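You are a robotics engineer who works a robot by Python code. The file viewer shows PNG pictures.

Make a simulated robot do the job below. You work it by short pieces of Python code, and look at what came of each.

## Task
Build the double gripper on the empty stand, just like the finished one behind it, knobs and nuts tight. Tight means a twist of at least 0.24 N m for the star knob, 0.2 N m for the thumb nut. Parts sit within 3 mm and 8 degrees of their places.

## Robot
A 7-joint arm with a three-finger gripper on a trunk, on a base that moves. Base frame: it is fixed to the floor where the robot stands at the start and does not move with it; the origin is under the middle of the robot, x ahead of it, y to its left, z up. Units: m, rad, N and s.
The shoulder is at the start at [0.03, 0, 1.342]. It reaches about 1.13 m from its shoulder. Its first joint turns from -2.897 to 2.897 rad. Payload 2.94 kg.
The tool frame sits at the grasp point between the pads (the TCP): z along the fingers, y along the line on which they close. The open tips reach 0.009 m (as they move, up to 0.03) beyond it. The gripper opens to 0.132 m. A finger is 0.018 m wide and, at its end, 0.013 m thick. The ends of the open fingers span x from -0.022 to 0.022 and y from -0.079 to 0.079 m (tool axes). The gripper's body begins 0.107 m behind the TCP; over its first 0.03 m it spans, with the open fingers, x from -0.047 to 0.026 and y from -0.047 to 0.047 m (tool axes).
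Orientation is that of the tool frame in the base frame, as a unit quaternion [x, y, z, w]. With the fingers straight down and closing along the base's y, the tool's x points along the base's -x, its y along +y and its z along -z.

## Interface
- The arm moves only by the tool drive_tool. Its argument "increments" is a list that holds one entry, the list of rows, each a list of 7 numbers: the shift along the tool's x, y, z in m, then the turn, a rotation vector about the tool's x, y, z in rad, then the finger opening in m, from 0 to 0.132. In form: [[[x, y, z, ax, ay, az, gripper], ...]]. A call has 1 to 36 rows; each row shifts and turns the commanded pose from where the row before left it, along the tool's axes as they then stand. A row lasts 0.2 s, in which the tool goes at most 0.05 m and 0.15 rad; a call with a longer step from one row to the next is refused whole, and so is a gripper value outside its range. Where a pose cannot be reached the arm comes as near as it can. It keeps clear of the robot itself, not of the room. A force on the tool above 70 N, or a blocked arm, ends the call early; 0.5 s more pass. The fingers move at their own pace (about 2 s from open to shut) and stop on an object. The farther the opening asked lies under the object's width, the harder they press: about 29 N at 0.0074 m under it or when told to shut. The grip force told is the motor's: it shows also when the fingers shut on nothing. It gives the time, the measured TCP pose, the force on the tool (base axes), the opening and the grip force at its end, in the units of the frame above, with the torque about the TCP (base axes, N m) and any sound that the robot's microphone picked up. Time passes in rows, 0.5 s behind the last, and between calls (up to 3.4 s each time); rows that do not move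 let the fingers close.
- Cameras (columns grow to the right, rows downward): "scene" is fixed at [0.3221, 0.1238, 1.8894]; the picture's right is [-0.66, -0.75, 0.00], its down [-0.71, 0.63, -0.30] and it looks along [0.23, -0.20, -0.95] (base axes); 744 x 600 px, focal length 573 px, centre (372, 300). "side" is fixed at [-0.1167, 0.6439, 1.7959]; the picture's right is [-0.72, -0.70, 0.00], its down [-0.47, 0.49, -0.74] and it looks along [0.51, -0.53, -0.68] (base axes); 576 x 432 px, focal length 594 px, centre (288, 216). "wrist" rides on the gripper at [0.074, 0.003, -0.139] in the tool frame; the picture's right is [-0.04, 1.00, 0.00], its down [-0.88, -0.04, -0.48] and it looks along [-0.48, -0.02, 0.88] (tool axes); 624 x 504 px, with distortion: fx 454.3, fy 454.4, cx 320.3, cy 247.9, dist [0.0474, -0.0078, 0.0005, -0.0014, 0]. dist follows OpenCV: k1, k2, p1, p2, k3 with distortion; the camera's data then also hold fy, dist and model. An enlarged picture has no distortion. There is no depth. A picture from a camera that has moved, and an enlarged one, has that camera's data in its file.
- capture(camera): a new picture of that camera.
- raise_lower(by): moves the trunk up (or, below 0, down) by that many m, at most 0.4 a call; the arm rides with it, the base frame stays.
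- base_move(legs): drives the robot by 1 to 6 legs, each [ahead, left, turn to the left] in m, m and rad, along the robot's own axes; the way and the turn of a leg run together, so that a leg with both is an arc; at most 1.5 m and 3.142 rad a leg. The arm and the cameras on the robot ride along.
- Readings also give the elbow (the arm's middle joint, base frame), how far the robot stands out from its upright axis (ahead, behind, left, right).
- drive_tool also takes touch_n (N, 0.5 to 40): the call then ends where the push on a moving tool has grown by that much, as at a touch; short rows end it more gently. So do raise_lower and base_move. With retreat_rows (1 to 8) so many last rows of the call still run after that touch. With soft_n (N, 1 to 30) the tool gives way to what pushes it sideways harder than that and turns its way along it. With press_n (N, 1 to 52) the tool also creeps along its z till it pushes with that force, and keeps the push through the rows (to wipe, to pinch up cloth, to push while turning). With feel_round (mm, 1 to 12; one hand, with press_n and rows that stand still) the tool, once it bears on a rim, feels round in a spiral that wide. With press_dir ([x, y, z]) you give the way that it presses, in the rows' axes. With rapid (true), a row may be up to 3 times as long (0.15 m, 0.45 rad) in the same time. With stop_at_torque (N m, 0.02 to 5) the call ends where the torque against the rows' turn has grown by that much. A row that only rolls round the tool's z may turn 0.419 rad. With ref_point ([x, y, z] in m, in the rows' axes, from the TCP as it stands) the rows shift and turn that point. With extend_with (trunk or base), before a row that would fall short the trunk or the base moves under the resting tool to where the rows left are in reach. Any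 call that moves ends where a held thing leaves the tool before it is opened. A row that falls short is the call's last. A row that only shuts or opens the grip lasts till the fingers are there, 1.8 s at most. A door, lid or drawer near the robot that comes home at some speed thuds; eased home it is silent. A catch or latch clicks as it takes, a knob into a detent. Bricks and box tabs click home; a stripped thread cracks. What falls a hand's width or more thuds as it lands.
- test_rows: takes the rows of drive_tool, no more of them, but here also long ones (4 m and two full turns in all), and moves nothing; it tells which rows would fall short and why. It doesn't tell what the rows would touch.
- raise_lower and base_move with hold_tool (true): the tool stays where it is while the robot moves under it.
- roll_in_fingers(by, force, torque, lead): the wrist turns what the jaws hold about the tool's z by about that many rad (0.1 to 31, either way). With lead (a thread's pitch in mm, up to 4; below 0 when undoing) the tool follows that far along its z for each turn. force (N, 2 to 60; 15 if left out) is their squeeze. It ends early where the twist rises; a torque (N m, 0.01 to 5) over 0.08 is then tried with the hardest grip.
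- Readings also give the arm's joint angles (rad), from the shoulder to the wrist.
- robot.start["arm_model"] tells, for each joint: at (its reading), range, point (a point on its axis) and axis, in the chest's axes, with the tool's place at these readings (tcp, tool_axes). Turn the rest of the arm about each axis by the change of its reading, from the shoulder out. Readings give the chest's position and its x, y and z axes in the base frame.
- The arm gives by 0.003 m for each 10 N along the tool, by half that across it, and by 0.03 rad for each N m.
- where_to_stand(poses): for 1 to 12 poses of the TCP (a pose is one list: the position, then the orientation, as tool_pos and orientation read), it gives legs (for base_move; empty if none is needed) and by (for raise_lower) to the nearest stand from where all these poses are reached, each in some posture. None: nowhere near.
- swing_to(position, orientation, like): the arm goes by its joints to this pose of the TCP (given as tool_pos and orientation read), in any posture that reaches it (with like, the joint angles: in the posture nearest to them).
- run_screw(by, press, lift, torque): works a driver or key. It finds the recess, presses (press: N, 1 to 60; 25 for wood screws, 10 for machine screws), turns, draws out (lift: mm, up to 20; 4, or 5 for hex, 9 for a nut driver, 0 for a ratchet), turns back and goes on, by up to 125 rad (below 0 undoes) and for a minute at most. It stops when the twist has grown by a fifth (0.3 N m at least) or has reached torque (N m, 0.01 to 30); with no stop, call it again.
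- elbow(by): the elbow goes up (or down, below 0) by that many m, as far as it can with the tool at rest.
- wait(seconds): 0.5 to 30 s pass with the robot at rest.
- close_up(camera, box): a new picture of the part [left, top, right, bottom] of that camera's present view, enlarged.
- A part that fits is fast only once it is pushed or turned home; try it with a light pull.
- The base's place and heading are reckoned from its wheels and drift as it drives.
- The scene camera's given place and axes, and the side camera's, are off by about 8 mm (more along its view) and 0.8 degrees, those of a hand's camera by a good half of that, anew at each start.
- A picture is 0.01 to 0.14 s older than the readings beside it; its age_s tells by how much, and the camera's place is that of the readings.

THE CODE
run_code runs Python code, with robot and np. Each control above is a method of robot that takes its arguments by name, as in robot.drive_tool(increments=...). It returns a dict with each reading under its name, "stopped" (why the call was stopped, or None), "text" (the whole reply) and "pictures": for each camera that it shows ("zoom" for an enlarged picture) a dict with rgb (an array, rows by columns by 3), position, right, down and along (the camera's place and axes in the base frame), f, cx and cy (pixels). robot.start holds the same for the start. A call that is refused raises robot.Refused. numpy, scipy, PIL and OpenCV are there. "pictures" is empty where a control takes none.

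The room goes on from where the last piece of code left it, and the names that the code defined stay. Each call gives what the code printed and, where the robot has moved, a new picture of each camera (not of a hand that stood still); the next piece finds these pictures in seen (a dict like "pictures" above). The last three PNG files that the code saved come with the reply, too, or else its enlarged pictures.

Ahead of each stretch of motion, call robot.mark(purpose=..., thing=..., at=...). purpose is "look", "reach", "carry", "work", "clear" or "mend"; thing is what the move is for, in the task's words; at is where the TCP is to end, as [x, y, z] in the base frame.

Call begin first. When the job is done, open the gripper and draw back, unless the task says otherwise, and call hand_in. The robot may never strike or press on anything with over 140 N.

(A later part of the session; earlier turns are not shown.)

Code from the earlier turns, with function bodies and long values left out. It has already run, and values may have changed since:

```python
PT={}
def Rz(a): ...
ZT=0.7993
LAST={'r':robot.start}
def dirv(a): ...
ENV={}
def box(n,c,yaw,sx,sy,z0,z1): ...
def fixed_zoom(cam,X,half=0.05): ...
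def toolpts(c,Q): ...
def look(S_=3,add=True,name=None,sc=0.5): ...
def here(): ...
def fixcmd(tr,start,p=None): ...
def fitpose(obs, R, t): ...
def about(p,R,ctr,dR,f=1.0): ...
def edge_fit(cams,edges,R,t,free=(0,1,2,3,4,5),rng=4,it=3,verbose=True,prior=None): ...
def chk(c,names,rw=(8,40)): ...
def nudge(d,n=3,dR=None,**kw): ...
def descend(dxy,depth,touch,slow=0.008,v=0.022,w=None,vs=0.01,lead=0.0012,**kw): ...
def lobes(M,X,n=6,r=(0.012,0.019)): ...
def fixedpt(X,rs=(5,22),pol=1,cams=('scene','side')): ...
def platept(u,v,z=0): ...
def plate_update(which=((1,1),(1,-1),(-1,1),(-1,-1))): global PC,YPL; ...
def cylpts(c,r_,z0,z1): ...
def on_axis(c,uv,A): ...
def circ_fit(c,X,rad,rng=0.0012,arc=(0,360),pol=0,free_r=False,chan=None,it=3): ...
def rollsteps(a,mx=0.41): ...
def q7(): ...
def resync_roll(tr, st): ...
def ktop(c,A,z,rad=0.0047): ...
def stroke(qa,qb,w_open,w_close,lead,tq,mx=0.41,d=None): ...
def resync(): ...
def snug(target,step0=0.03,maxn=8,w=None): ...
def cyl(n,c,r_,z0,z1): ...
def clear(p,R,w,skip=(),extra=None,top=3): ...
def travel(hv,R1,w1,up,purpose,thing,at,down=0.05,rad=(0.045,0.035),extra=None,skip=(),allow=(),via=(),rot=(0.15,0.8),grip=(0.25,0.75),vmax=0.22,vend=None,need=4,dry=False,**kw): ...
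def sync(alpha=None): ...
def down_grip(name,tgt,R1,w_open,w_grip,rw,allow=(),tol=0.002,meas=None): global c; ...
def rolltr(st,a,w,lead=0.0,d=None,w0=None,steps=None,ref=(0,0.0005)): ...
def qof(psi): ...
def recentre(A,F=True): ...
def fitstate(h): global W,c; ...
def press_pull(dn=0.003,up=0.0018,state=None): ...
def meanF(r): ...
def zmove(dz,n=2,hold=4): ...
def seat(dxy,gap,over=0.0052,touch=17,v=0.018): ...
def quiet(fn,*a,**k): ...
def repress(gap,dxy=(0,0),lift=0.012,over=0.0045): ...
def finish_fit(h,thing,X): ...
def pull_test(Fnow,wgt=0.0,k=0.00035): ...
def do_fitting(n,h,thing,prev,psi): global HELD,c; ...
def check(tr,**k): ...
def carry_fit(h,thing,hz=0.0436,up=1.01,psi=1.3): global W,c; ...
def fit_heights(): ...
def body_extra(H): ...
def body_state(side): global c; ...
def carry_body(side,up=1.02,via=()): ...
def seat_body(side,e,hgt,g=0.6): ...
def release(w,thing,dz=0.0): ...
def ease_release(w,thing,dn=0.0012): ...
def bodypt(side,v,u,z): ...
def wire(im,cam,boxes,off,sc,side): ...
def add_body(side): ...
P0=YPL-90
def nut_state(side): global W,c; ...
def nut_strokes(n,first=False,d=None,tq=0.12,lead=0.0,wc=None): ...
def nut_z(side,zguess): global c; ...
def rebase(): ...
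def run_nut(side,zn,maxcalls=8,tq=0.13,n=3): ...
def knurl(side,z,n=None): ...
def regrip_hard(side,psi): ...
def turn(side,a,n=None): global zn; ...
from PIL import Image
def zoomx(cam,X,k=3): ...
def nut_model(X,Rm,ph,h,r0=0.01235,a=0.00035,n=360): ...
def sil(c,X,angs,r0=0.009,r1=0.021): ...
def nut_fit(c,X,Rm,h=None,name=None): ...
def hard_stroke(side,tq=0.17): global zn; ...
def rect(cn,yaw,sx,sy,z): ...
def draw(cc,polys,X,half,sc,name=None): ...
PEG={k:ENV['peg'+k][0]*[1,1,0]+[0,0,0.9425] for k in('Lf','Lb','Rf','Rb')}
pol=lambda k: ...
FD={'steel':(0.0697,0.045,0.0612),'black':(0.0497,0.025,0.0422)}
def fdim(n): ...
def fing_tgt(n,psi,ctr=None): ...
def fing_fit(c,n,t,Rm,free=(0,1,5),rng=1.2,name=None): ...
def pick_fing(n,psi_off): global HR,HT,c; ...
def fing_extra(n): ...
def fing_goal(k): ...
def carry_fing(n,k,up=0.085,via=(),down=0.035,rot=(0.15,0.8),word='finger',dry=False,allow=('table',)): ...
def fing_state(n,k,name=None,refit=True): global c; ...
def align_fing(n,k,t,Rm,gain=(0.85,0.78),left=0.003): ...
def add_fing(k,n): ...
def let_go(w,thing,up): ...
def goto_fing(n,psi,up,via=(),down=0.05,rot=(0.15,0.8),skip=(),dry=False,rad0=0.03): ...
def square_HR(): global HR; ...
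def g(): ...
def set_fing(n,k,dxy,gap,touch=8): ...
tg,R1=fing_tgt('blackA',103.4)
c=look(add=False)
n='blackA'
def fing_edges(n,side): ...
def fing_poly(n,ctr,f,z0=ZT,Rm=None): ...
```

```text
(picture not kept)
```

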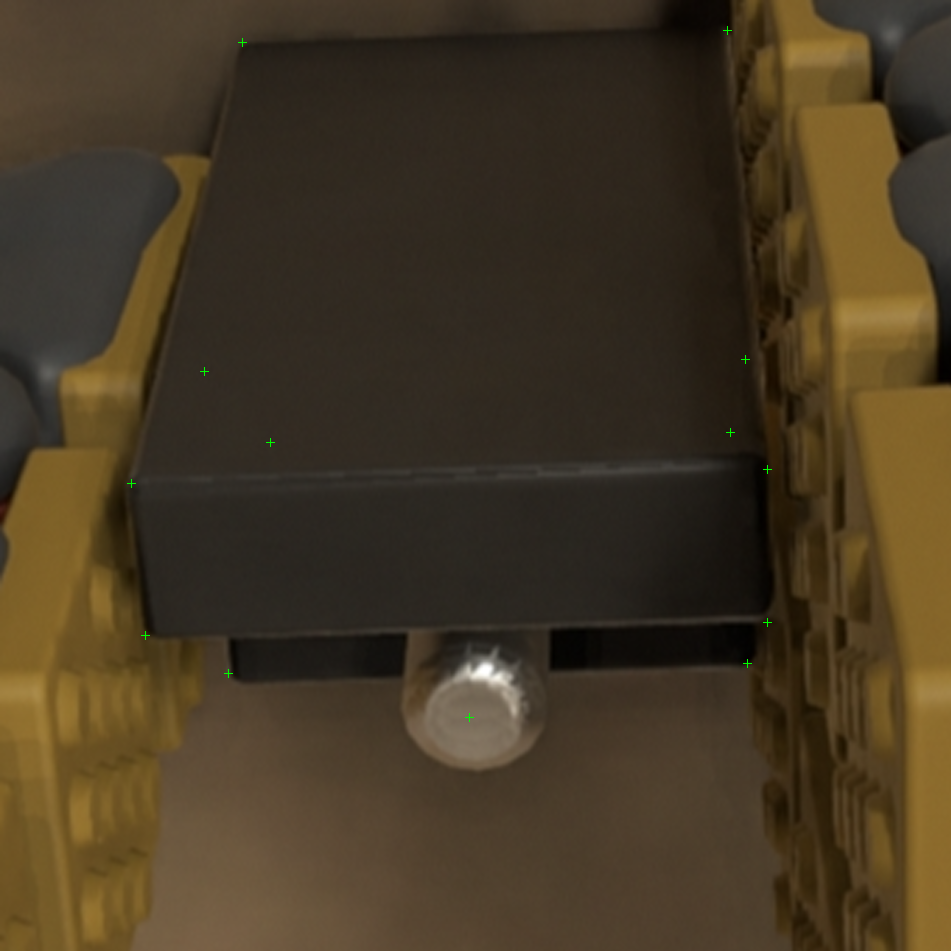

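```python
square_HR(); HT=np.array([0.0003,0.0001,0.041]); print(HR)
def g():
    carry_fing('blackA','Rf',up=0.175,via=[(0.575,-0.095,1.02)],down=0.022,rot=(0.28,0.85)); return fing_state('blackA','Rf','a')
t,tf,Rm=quiet(g)
z=fixed_zoom('side',t); draw(z,[fing_poly('blackA',t,0,t[2],Rm)]+pol('Rf'),t,120,4,'b');
k='Rf'; draw(c,[rect(PEG[k],P0,0.0096,0.0116,0.9273),rect(PEG[k],P0,0.0237,0.0265,0.9273),fing_poly('blackA',t,0,t[2],Rm)],PEG[k]-[0.008,0,0.015],110,4.4,'c');
```

```text
[[-1.      0.     -0.0002]
 [ 0.      1.      0.    ]
 [ 0.0002  0.     -1.    ]]
rows 22 clear [(7.9, 'table', 0), (8.0, 'pegRf', 21), (19.3, 's_fL', 0), (20.9, 'nutR', 21), (22.3, 's_stand', 0)]
t 599.0 F [-0.2, 0.8, -0.9] T [0.0, 0.0, 0.0] w 0.0242 gf 28.9 stop None
   seen rigid vs peg [ 0.16 -0.48  8.58] bottom over jaw 23.78 rot [0.01 0.1  0.13] | image shift [-0.16 -0.11]
at 599 s; pictures: scene, wrist, side, a.png, b.png, c.png
```

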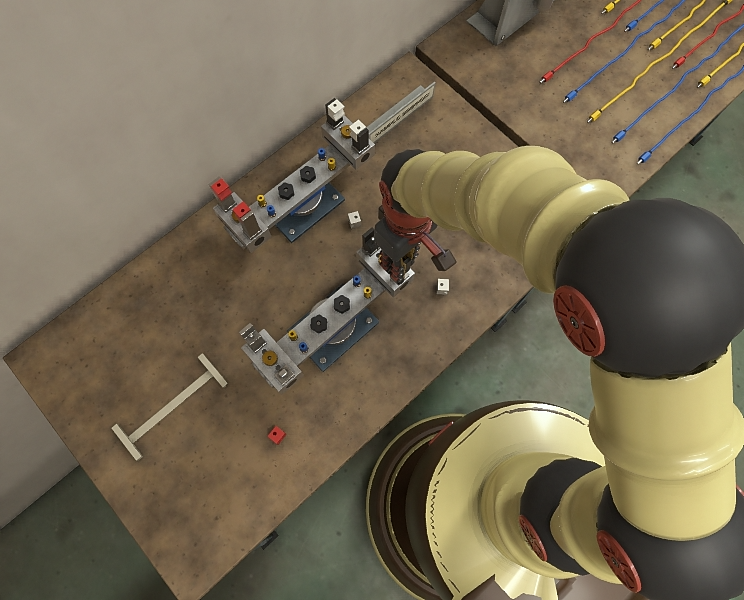

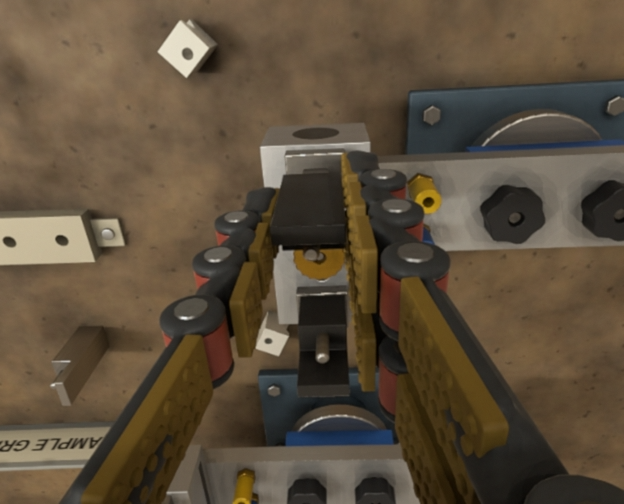

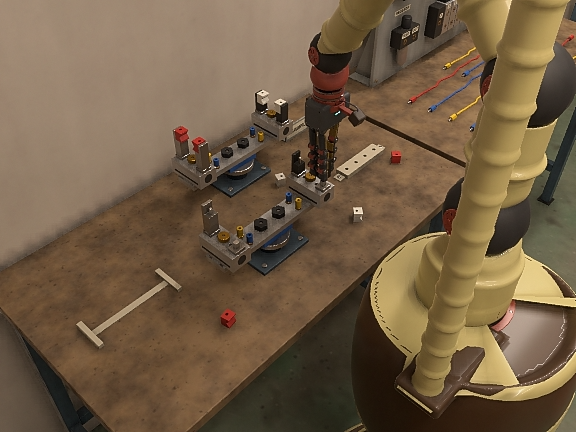

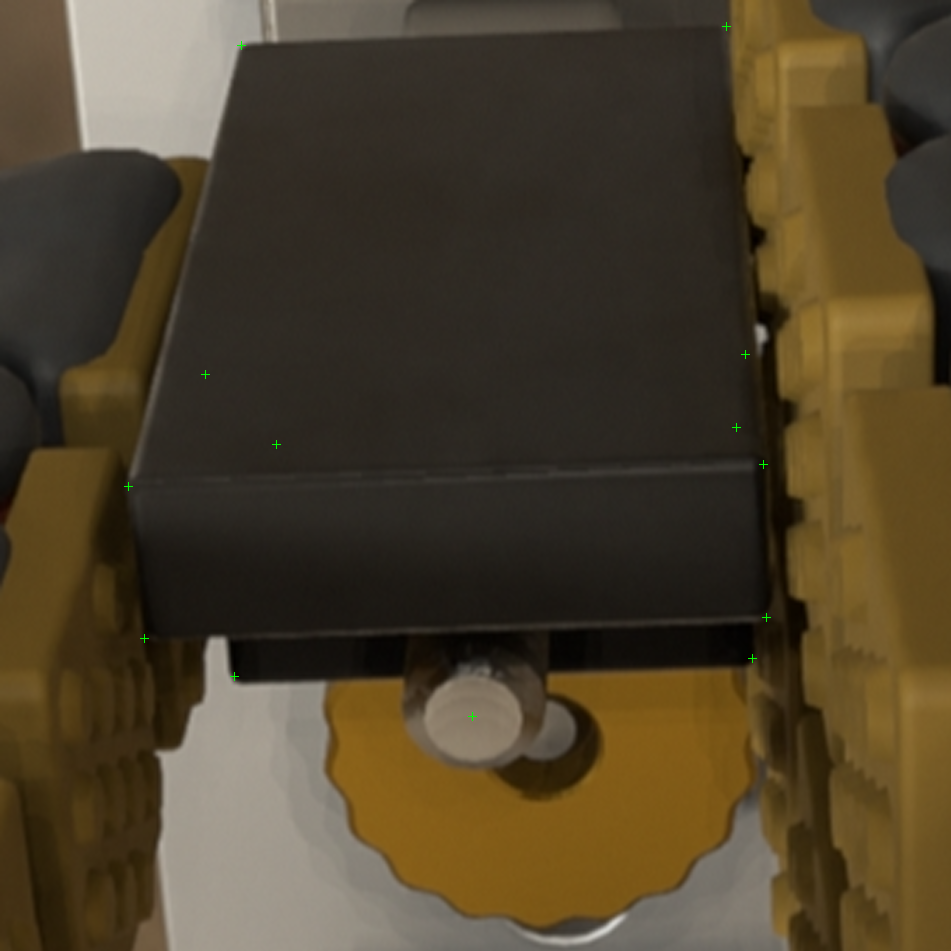

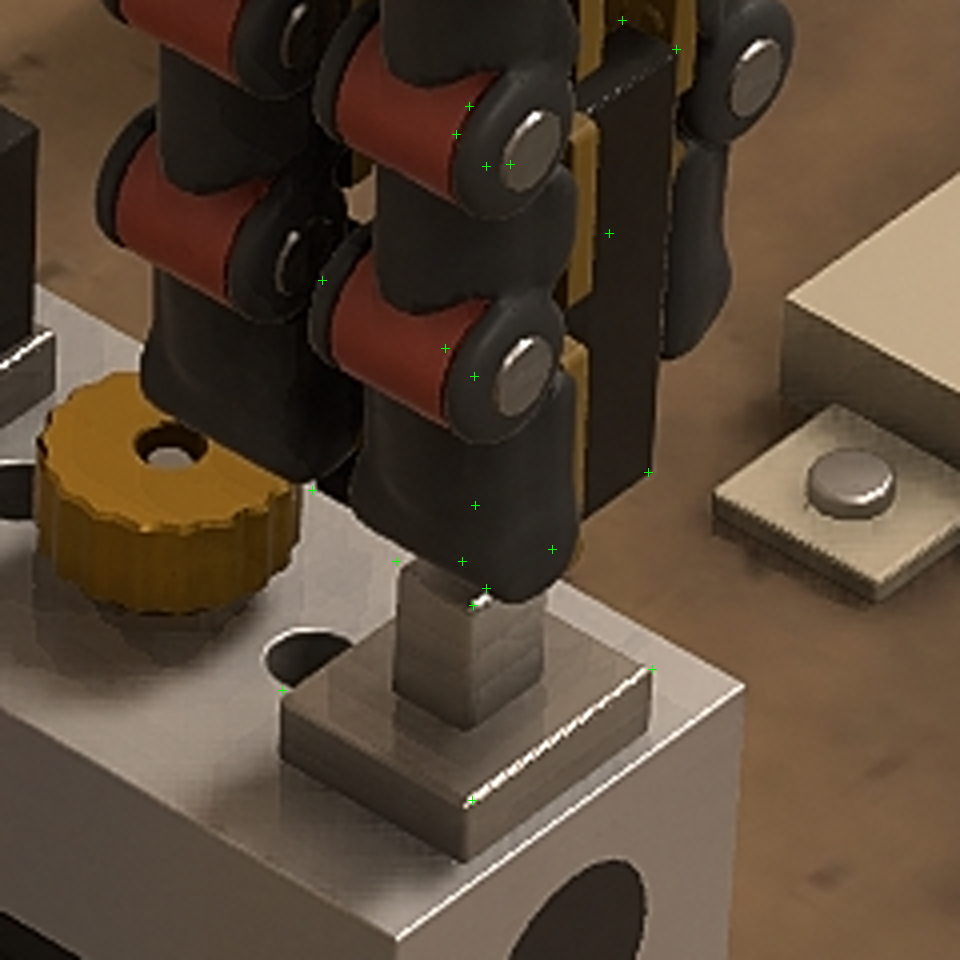

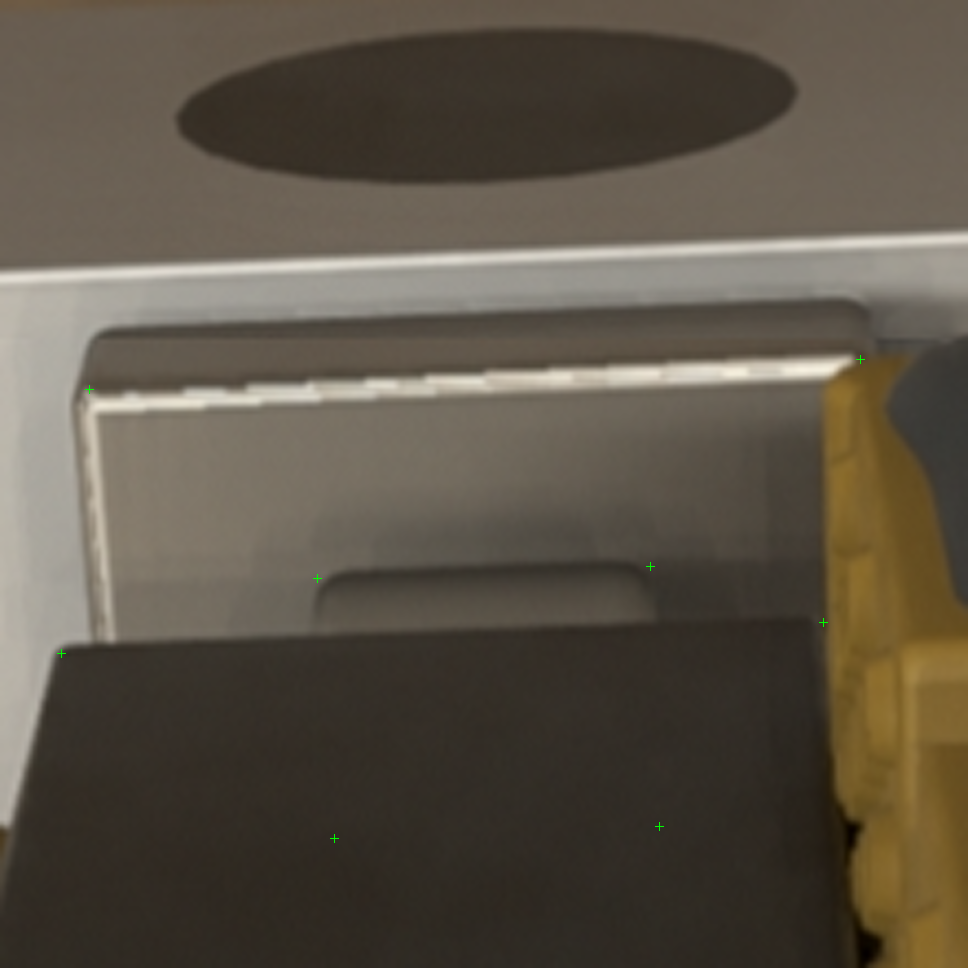

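```python
t,tf,Rm=quiet(set_fing,'blackA','Rf',(0.0,0.00025),0.0233,16); print(LAST['r']['stopped'])
```

```text
t 601.2 F [-1.0, 1.1, 6.4] T [0.04, -0.01, 0.01] w 0.0242 gf 28.6 stop None
   seen rigid vs peg [  0.12  -0.08 -15.5 ] bottom over jaw -0.30 rot [0.11 0.05 0.13] | image shift [-0.04 -0.05]
None
at 601 s; pictures: scene, wrist, side, none.png
```

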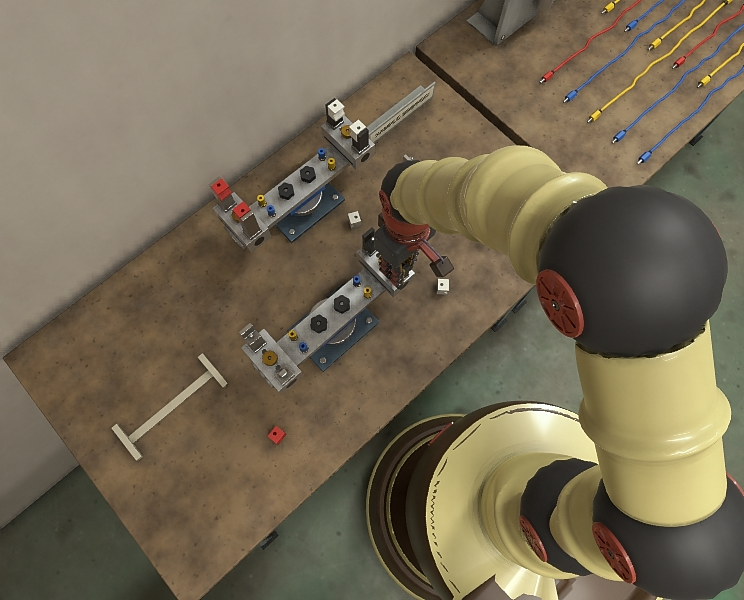

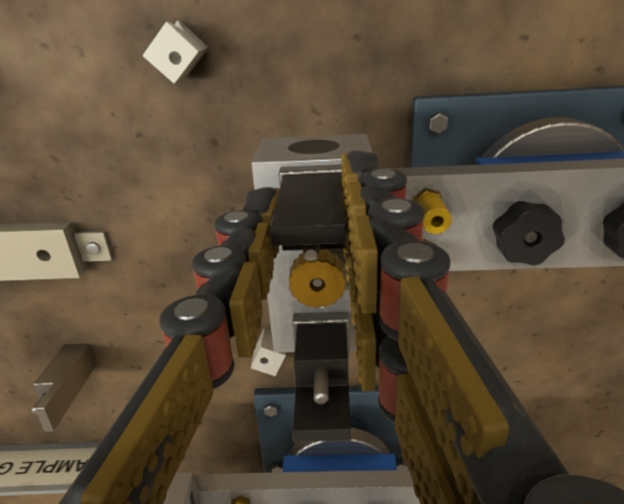

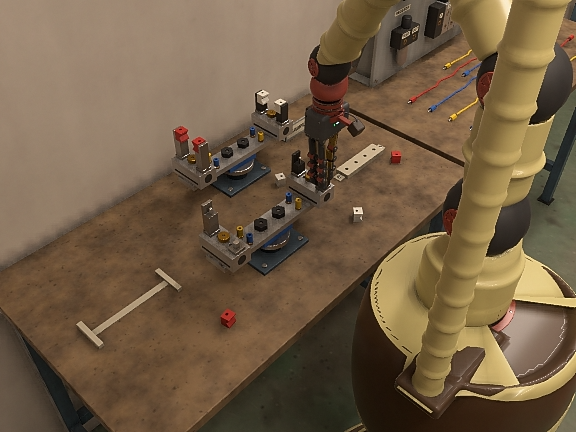

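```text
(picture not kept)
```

```python
print(LAST['r']['t'],LAST['r']['gripper_width'])
add_fing('Rf','black')
quiet(let_go,0.036,'black finger',0.002)
c=look(add=False); sync()
r=goto_fing('steelB',-90.2,1.04,via=[(0.70,-0.33,1.015)],down=0.05,rot=(0.14,0.75),rad0=0.025)
c=look(add=False); n='steelB'; Rf,tf=fing_fit(c,n,np.array([*ENV[n][0][:2],ZT]),ENV[n][1],name='a')
```

```text
601.2 0.0242
t 602.3 F [-1.1, -0.6, 0.4] T [0.01, -0.04, 0.01] w 0.0363 gf 0.1 stop None
locate n 71 rms px 0.39 dt mm [ 2.04  0.66 -1.02] drot mrad [ 1.1 -1.4  0.9] sig [0.05 0.05 0.04 0.13 0.18 0.06]
   cam tcp [ 0.5566 -0.1635  0.9663] yaw 1.44 z [-0.0026  0.002  -1.    ] read-cam mm [-0.8 -0.7 -0.6]
   sync [ 0.1 -0.6 -0.7] [2.  2.8 2.1]
rows 20 clear [(5.5, 'fingRf', 2), (11.9, 'pegRf', 0), (12.3, 'steelB', 19), (14.2, 'nutR', 0), (27.5, 'fingRb', 4)]
t 607.4 p [ 0.7497 -0.3695  0.9079] yaw -90.00 zaxis [ 0.0071  0.0042 -1.    ] F [-1.4, 0.1, -0.6] T [0.01, -0.01, 0.0] w 0.0398 gf 0.0 stop None
    ["joints allow a turn about the tool's z of: [1.92, -4.014]"]
   map p [ 0.748  -0.372   0.9093] yaw -90.01 err mm [-1.4  0.5  0.7] rot err mrad [ 4.6 -7.2  3.4] q [0.489, 0.667, 0.459, 1.175, 0.007, 0.834, 1.075] chest z 1.1888
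locate n 35 rms px 0.63 dt mm [-0.61  0.37 -0.49] drot mrad [-1.2  0.4 -0.6] sig [0.11 0.12 0.11 0.48 0.36 0.19]
   cam tcp [ 0.7479 -0.3716  0.9085] yaw -89.97 z [ 0.0035  0.0028 -1.    ] read-cam mm [ 0.1 -0.4  0.9]
   edgefit [ 0.7489 -0.3716  0.7993] yaw -90.16 up [0. 0. 1.] inl 0.68
at 607 s; pictures: scene, wrist, side, none.png, a.png
```

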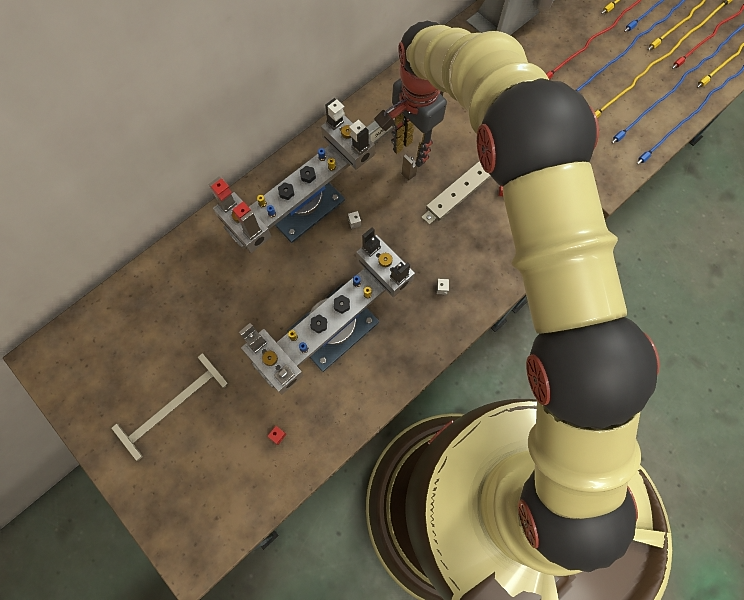

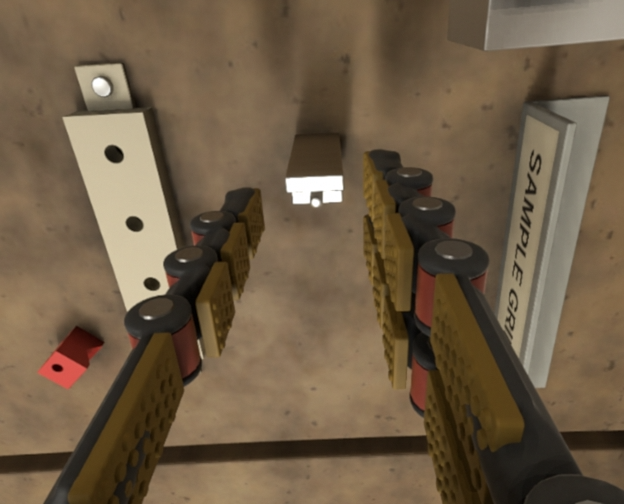

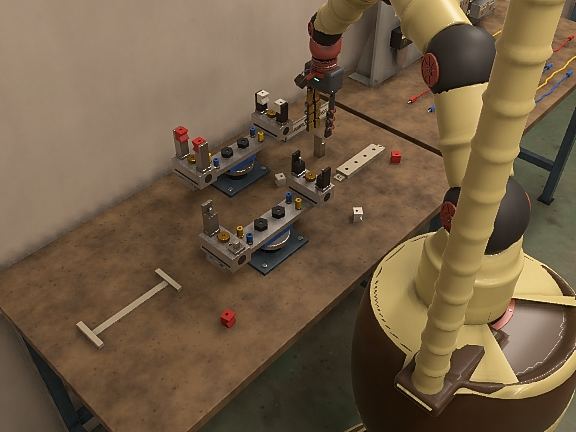

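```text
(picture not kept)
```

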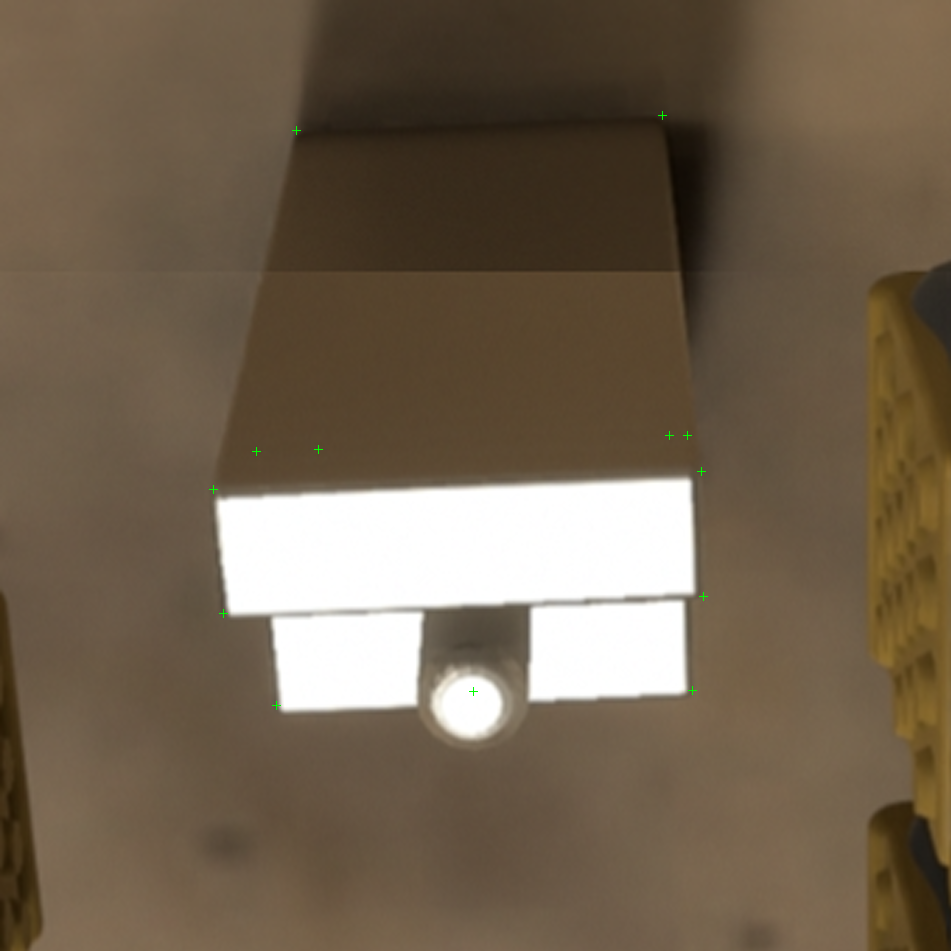

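```python
FD['steel']=(0.0697,0.045,0.0622)
quiet(pick_fing,'steelB',0); print([l for l in LAST['out'].split('\n') if 'edgefit' in l or 'locate' in l])
draw(c,[fing_poly('steelB',toolpts(c,HT),0,ZT,here()[1]@HR)],toolpts(c,HT)+[0,0,0.04],200,2.4,'a');
```

```text
rows 6 clear [(6.2, 'steelB', 2), (23.6, 'table', 5), (29.3, 's_fR', 4), (36.2, 's_bR', 0), (43.1, 's_plate', 1)]
t 608.9 F [-0.4, 0.3, 0.7] T [-0.01, 0.02, 0.01] w 0.0361 gf 0.0 stop None
   seen in tool [-0.0017  0.0005  0.0544] moved [-0.08 -0.51  0.  ]
t 610.1 F [0.0, -0.6, -0.6] T [0.0, 0.01, -0.02] w 0.0242 gf 29.2 stop None
   seen held [-0.0015  0.0002  0.0542] part x in tool [-1.     -0.002   0.0006] z [-0.0006 -0.0056 -1.    ]
['   edgefit [ 0.7489 -0.3716  0.7993] yaw -90.16 up [0. 0. 1.] inl 0.68', 'locate n 14 rms px 0.42 dt mm [-0.74  0.87 -0.03] drot mrad [-0.3 -0.5  1.1] sig [0.13 0.09 0.11 0.46 0.54 0.2 ]', '   edgefit [ 0.7488 -0.3721  0.7993] yaw -90.18 up [0. 0. 1.] inl 0.75', 'locate n 18 rms px 0.39 dt mm [ 0.07  0.51 -0.29] drot mrad [-1.4  0.5  0.1] sig [0.07 0.06 0.07 0.31 0.3  0.13]', '   edgefit [ 0.7486 -0.3721  0.7993] yaw -90.12 up [0. 0. 1.] inl 0.71']
at 610 s; pictures: scene, wrist, side, none.png, a.png
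```

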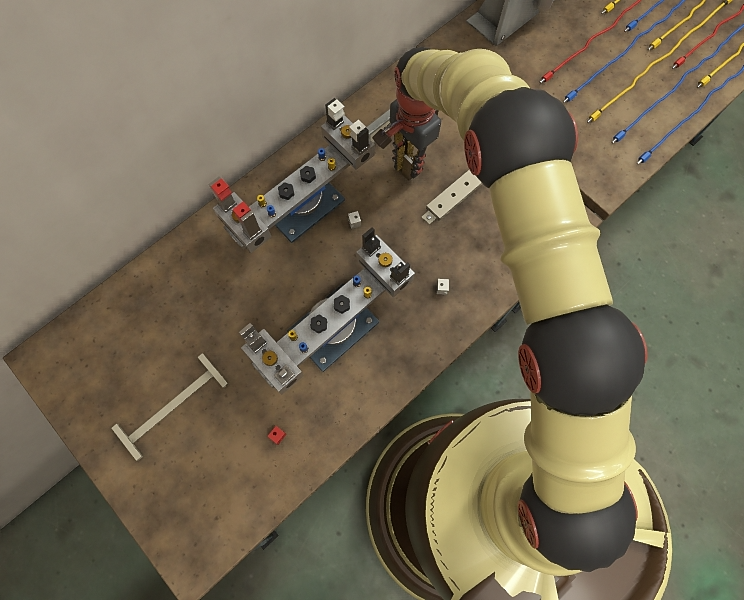

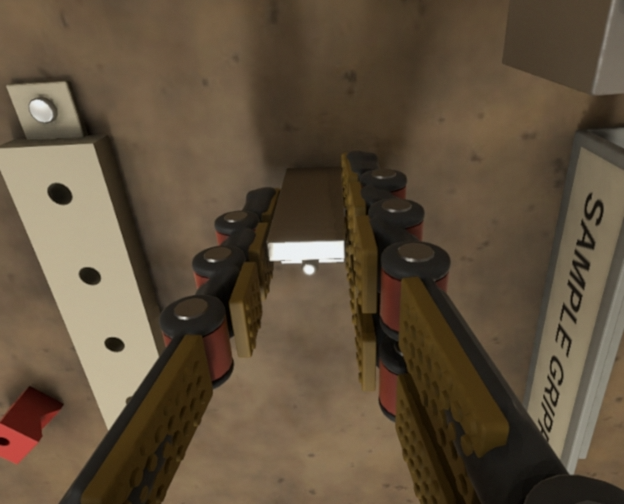

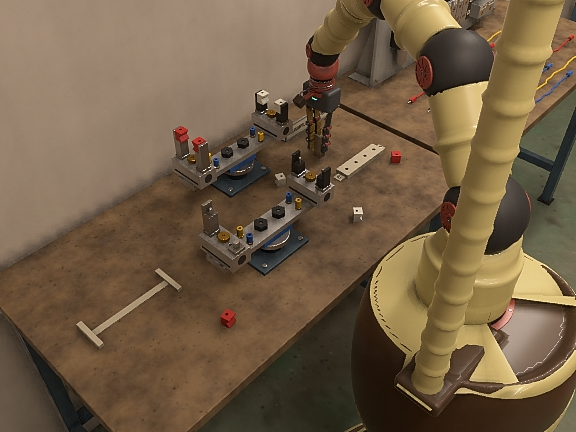

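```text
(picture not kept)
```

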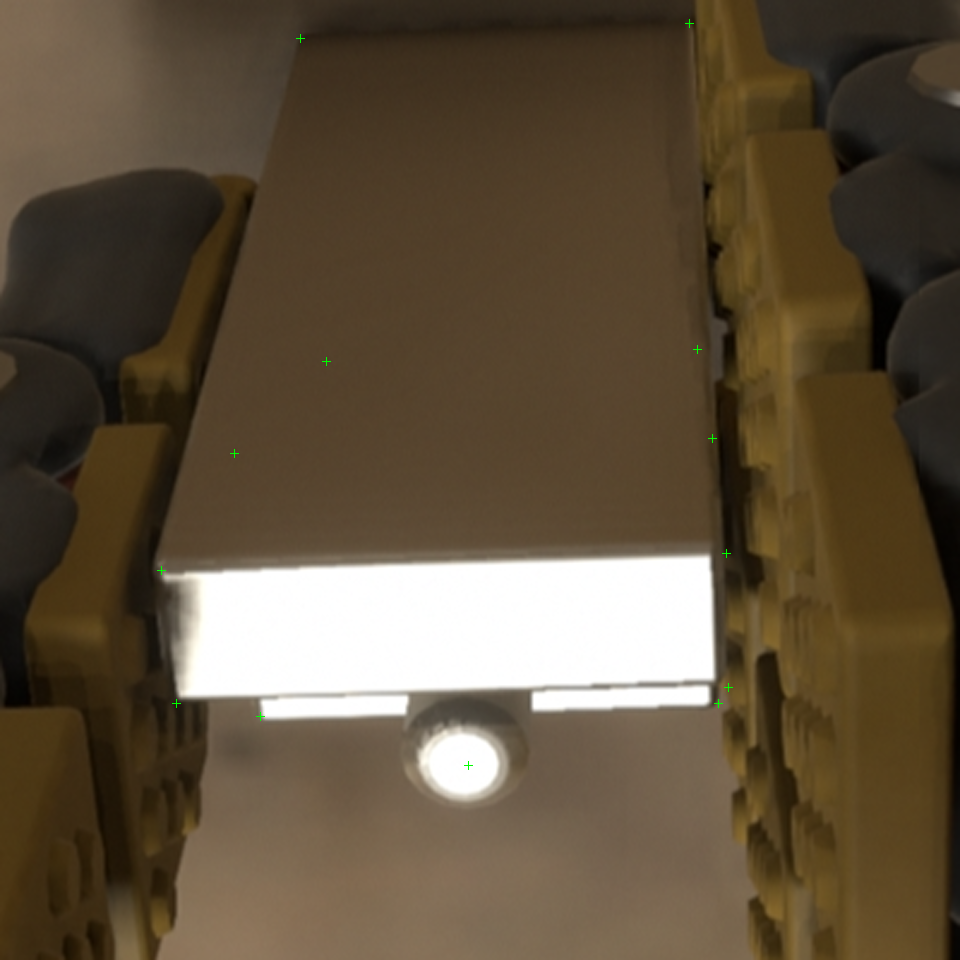

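```python
square_HR(); HT=np.array([-0.0015,0.0001,0.0542])
def g():
    carry_fing('steelB','Lf',up=0.12,via=[(0.70,-0.15,1.05),(0.575,0.03,1.04)],down=0.024,rot=(0.15,0.8)); return fing_state('steelB','Lf')
t,tf,Rm=quiet(g)
z=fixed_zoom('side',t); draw(z,[fing_poly('steelB',t,0,t[2],Rm)]+pol('Lf'),t,120,4,'b');
k='Lf'; draw(c,[rect(PEG[k],P0,0.0096,0.0116,0.9273),rect(PEG[k],P0,0.0237,0.0265,0.9273),fing_poly('steelB',t,0,t[2],Rm)],PEG[k]-[0.008,0,0.015],110,4.4,'c');
```

```text
rows 23 clear [(7.7, 'table', 0), (8.0, 'pegLf', 22), (20.5, 'nutL', 22), (23.2, 'jawLf', 22), (28.4, 's_fR', 4)]
t 615.8 F [0.0, -0.9, -2.1] T [-0.02, 0.03, 0.01] w 0.0242 gf 29.1 stop None
   seen rigid vs peg [0.57 1.06 7.57] bottom over jaw 22.77 rot [-0.28  0.02  0.1 ] | image shift [-0.19 -0.34]
at 616 s; pictures: scene, wrist, side, none.png, b.png, c.png
```

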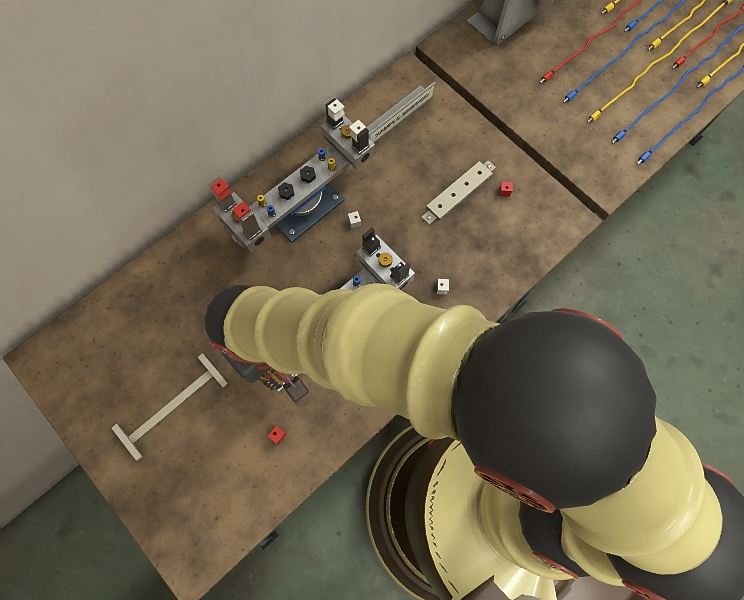

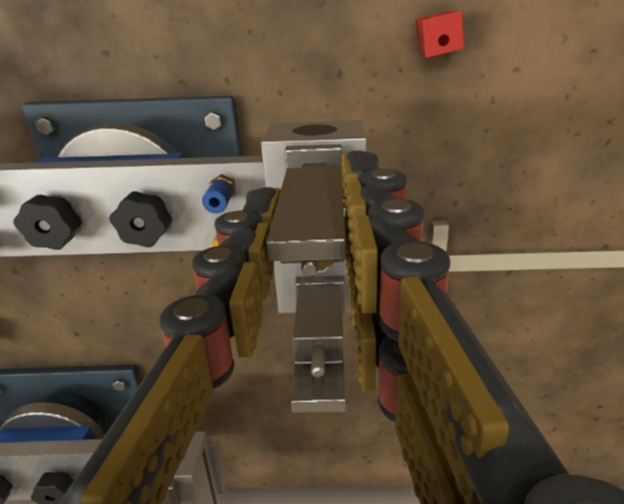

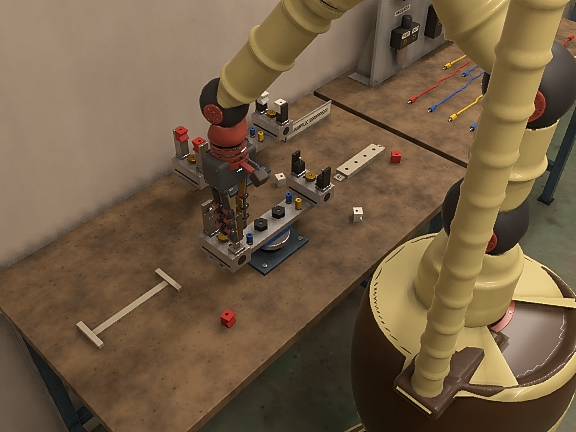

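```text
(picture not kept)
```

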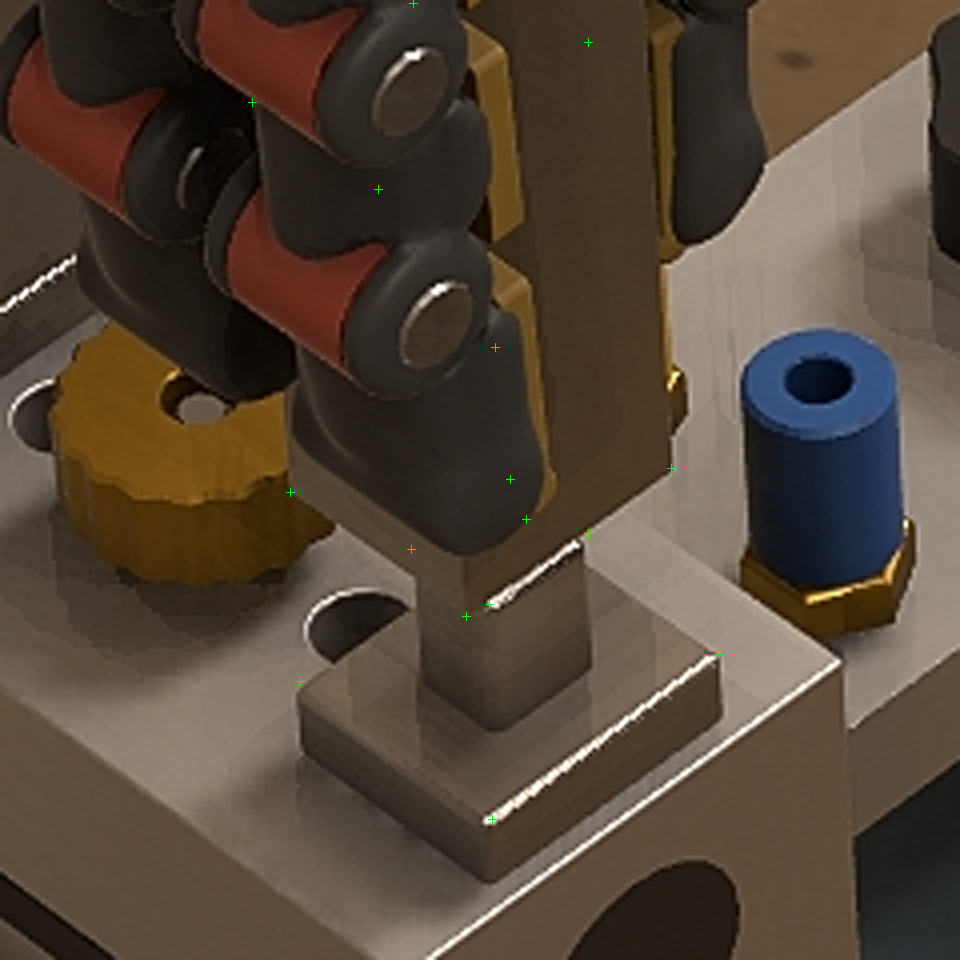

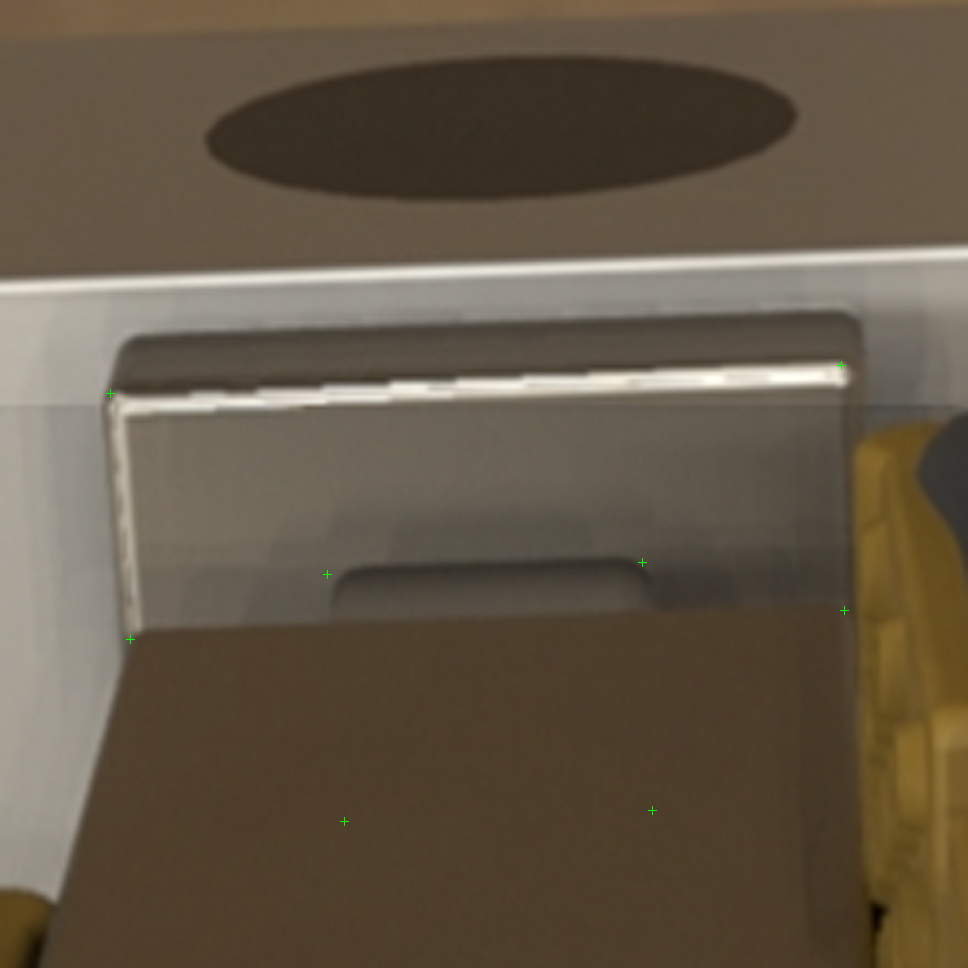

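```python
PEG['Lf']=PEG['Lf']+[-0.0001,0.0003,0]
t,tf,Rm=quiet(set_fing,'steelB','Lf',(-0.0004,-0.0004),0.0228,20); print(LAST['r']['stopped'])
```

```text
t 617.9 F [-2.4, -1.6, 2.6] T [-0.06, 0.08, -0.02] w 0.0242 gf 28.7 stop None
   seen rigid vs peg [  0.57  -0.03 -15.54] bottom over jaw -0.34 rot [-0.37  0.04  0.07] | image shift [-0.1  -0.34]
None
at 618 s; pictures: scene, wrist, side, none.png
```

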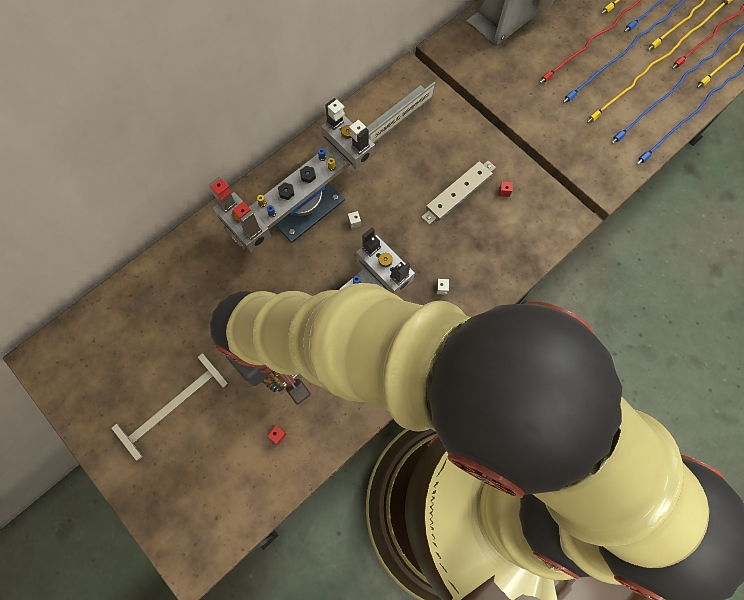

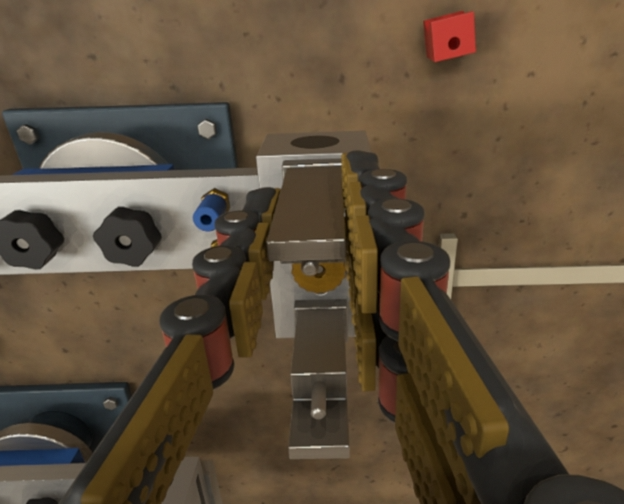

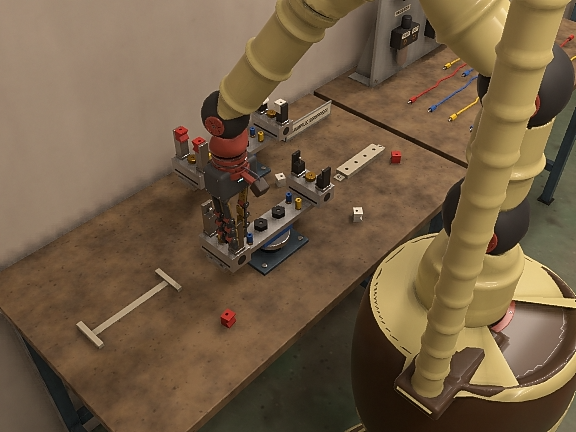

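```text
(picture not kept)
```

```python
add_fing('Lf','steel')
def pad_poly(top,Rm):
    w=0.01175; a,d=-0.0073,0.0137; h=0.0257
    return top+np.array([[a,w,0],[a,-w,0],[d,w,0],[d,-w,0],[a,w,-h],[a,-w,-h],[d,w,-h],[d,-w,-h],[0,0,0]])@Rm.T
print({k:v for k,v in PT.items() if k[0]=='s' or 'p' in k})
SR=np.array([0.8467,-0.2861,0]); SL=np.array([0.8407,-0.0148,0]); ims=[]
for cam in('side','scene'):
    row=[]
    for S_,nm,sg in((SR,'black',-1),(SR,'black',1),(SL,'steel',-1)):
        ctr=S_+sg*0.0378*dirv(1.25); f_=1.25+(180 if sg>0 else 0); top=S_+sg*0.0341*dirv(1.25)+[0,0,0.927+fdim(nm)[1]+0.0257]
        z=fixed_zoom(cam,top); row.append(draw(z,[fing_poly(nm,ctr,f_,0.927),pad_poly(top,Rz(np.radians(f_)))],top-[0,0,0.02],100,3))
    ims.append(np.hstack(row))
Image.fromarray(np.vstack(ims)).save('a.png')
```

```text
{'ph_Lb': array([ 0.4514, -0.1779,  0.8131]), 'ph_Lf': array([ 0.4215, -0.1787,  0.8131]), 'ph_Rb': array([ 0.4555, -0.3335,  0.8131]), 'ph_Rf': array([ 0.4255, -0.3343,  0.8131]), 'ph_cL': array([ 0.4377, -0.2281,  0.8131]), 'ph_cR': array([ 0.4392, -0.284 ,  0.8131]), 'rp1': array([ 0.5793, -0.4961,  0.825 ]), 'rp2': array([0.5006, 0.1875, 0.8251]), 'sLb': array([ 0.827 , -0.0729,  0.9053]), 'sRb': array([ 0.8604, -0.2279,  0.9053]), 'sRy': array([ 0.8305, -0.2285,  0.9053]), 'spL': array([0.9184, 0.3374, 0.8151]), 'spR': array([0.885 , 0.2927, 0.8151]), 'srb': array([ 0.8746, -0.014 ,  0.9993]), 'srf': array([ 0.8068, -0.0155,  0.9993]), 'swb': array([ 0.8806, -0.2853,  0.9793]), 'swf': array([ 0.8129, -0.2868,  0.9792]), 'wp1': array([ 0.5112, -0.2427,  0.825 ]), 'wp2': array([ 0.7362, -0.2101,  0.8251])}
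at 618 s; pictures: a.png
```

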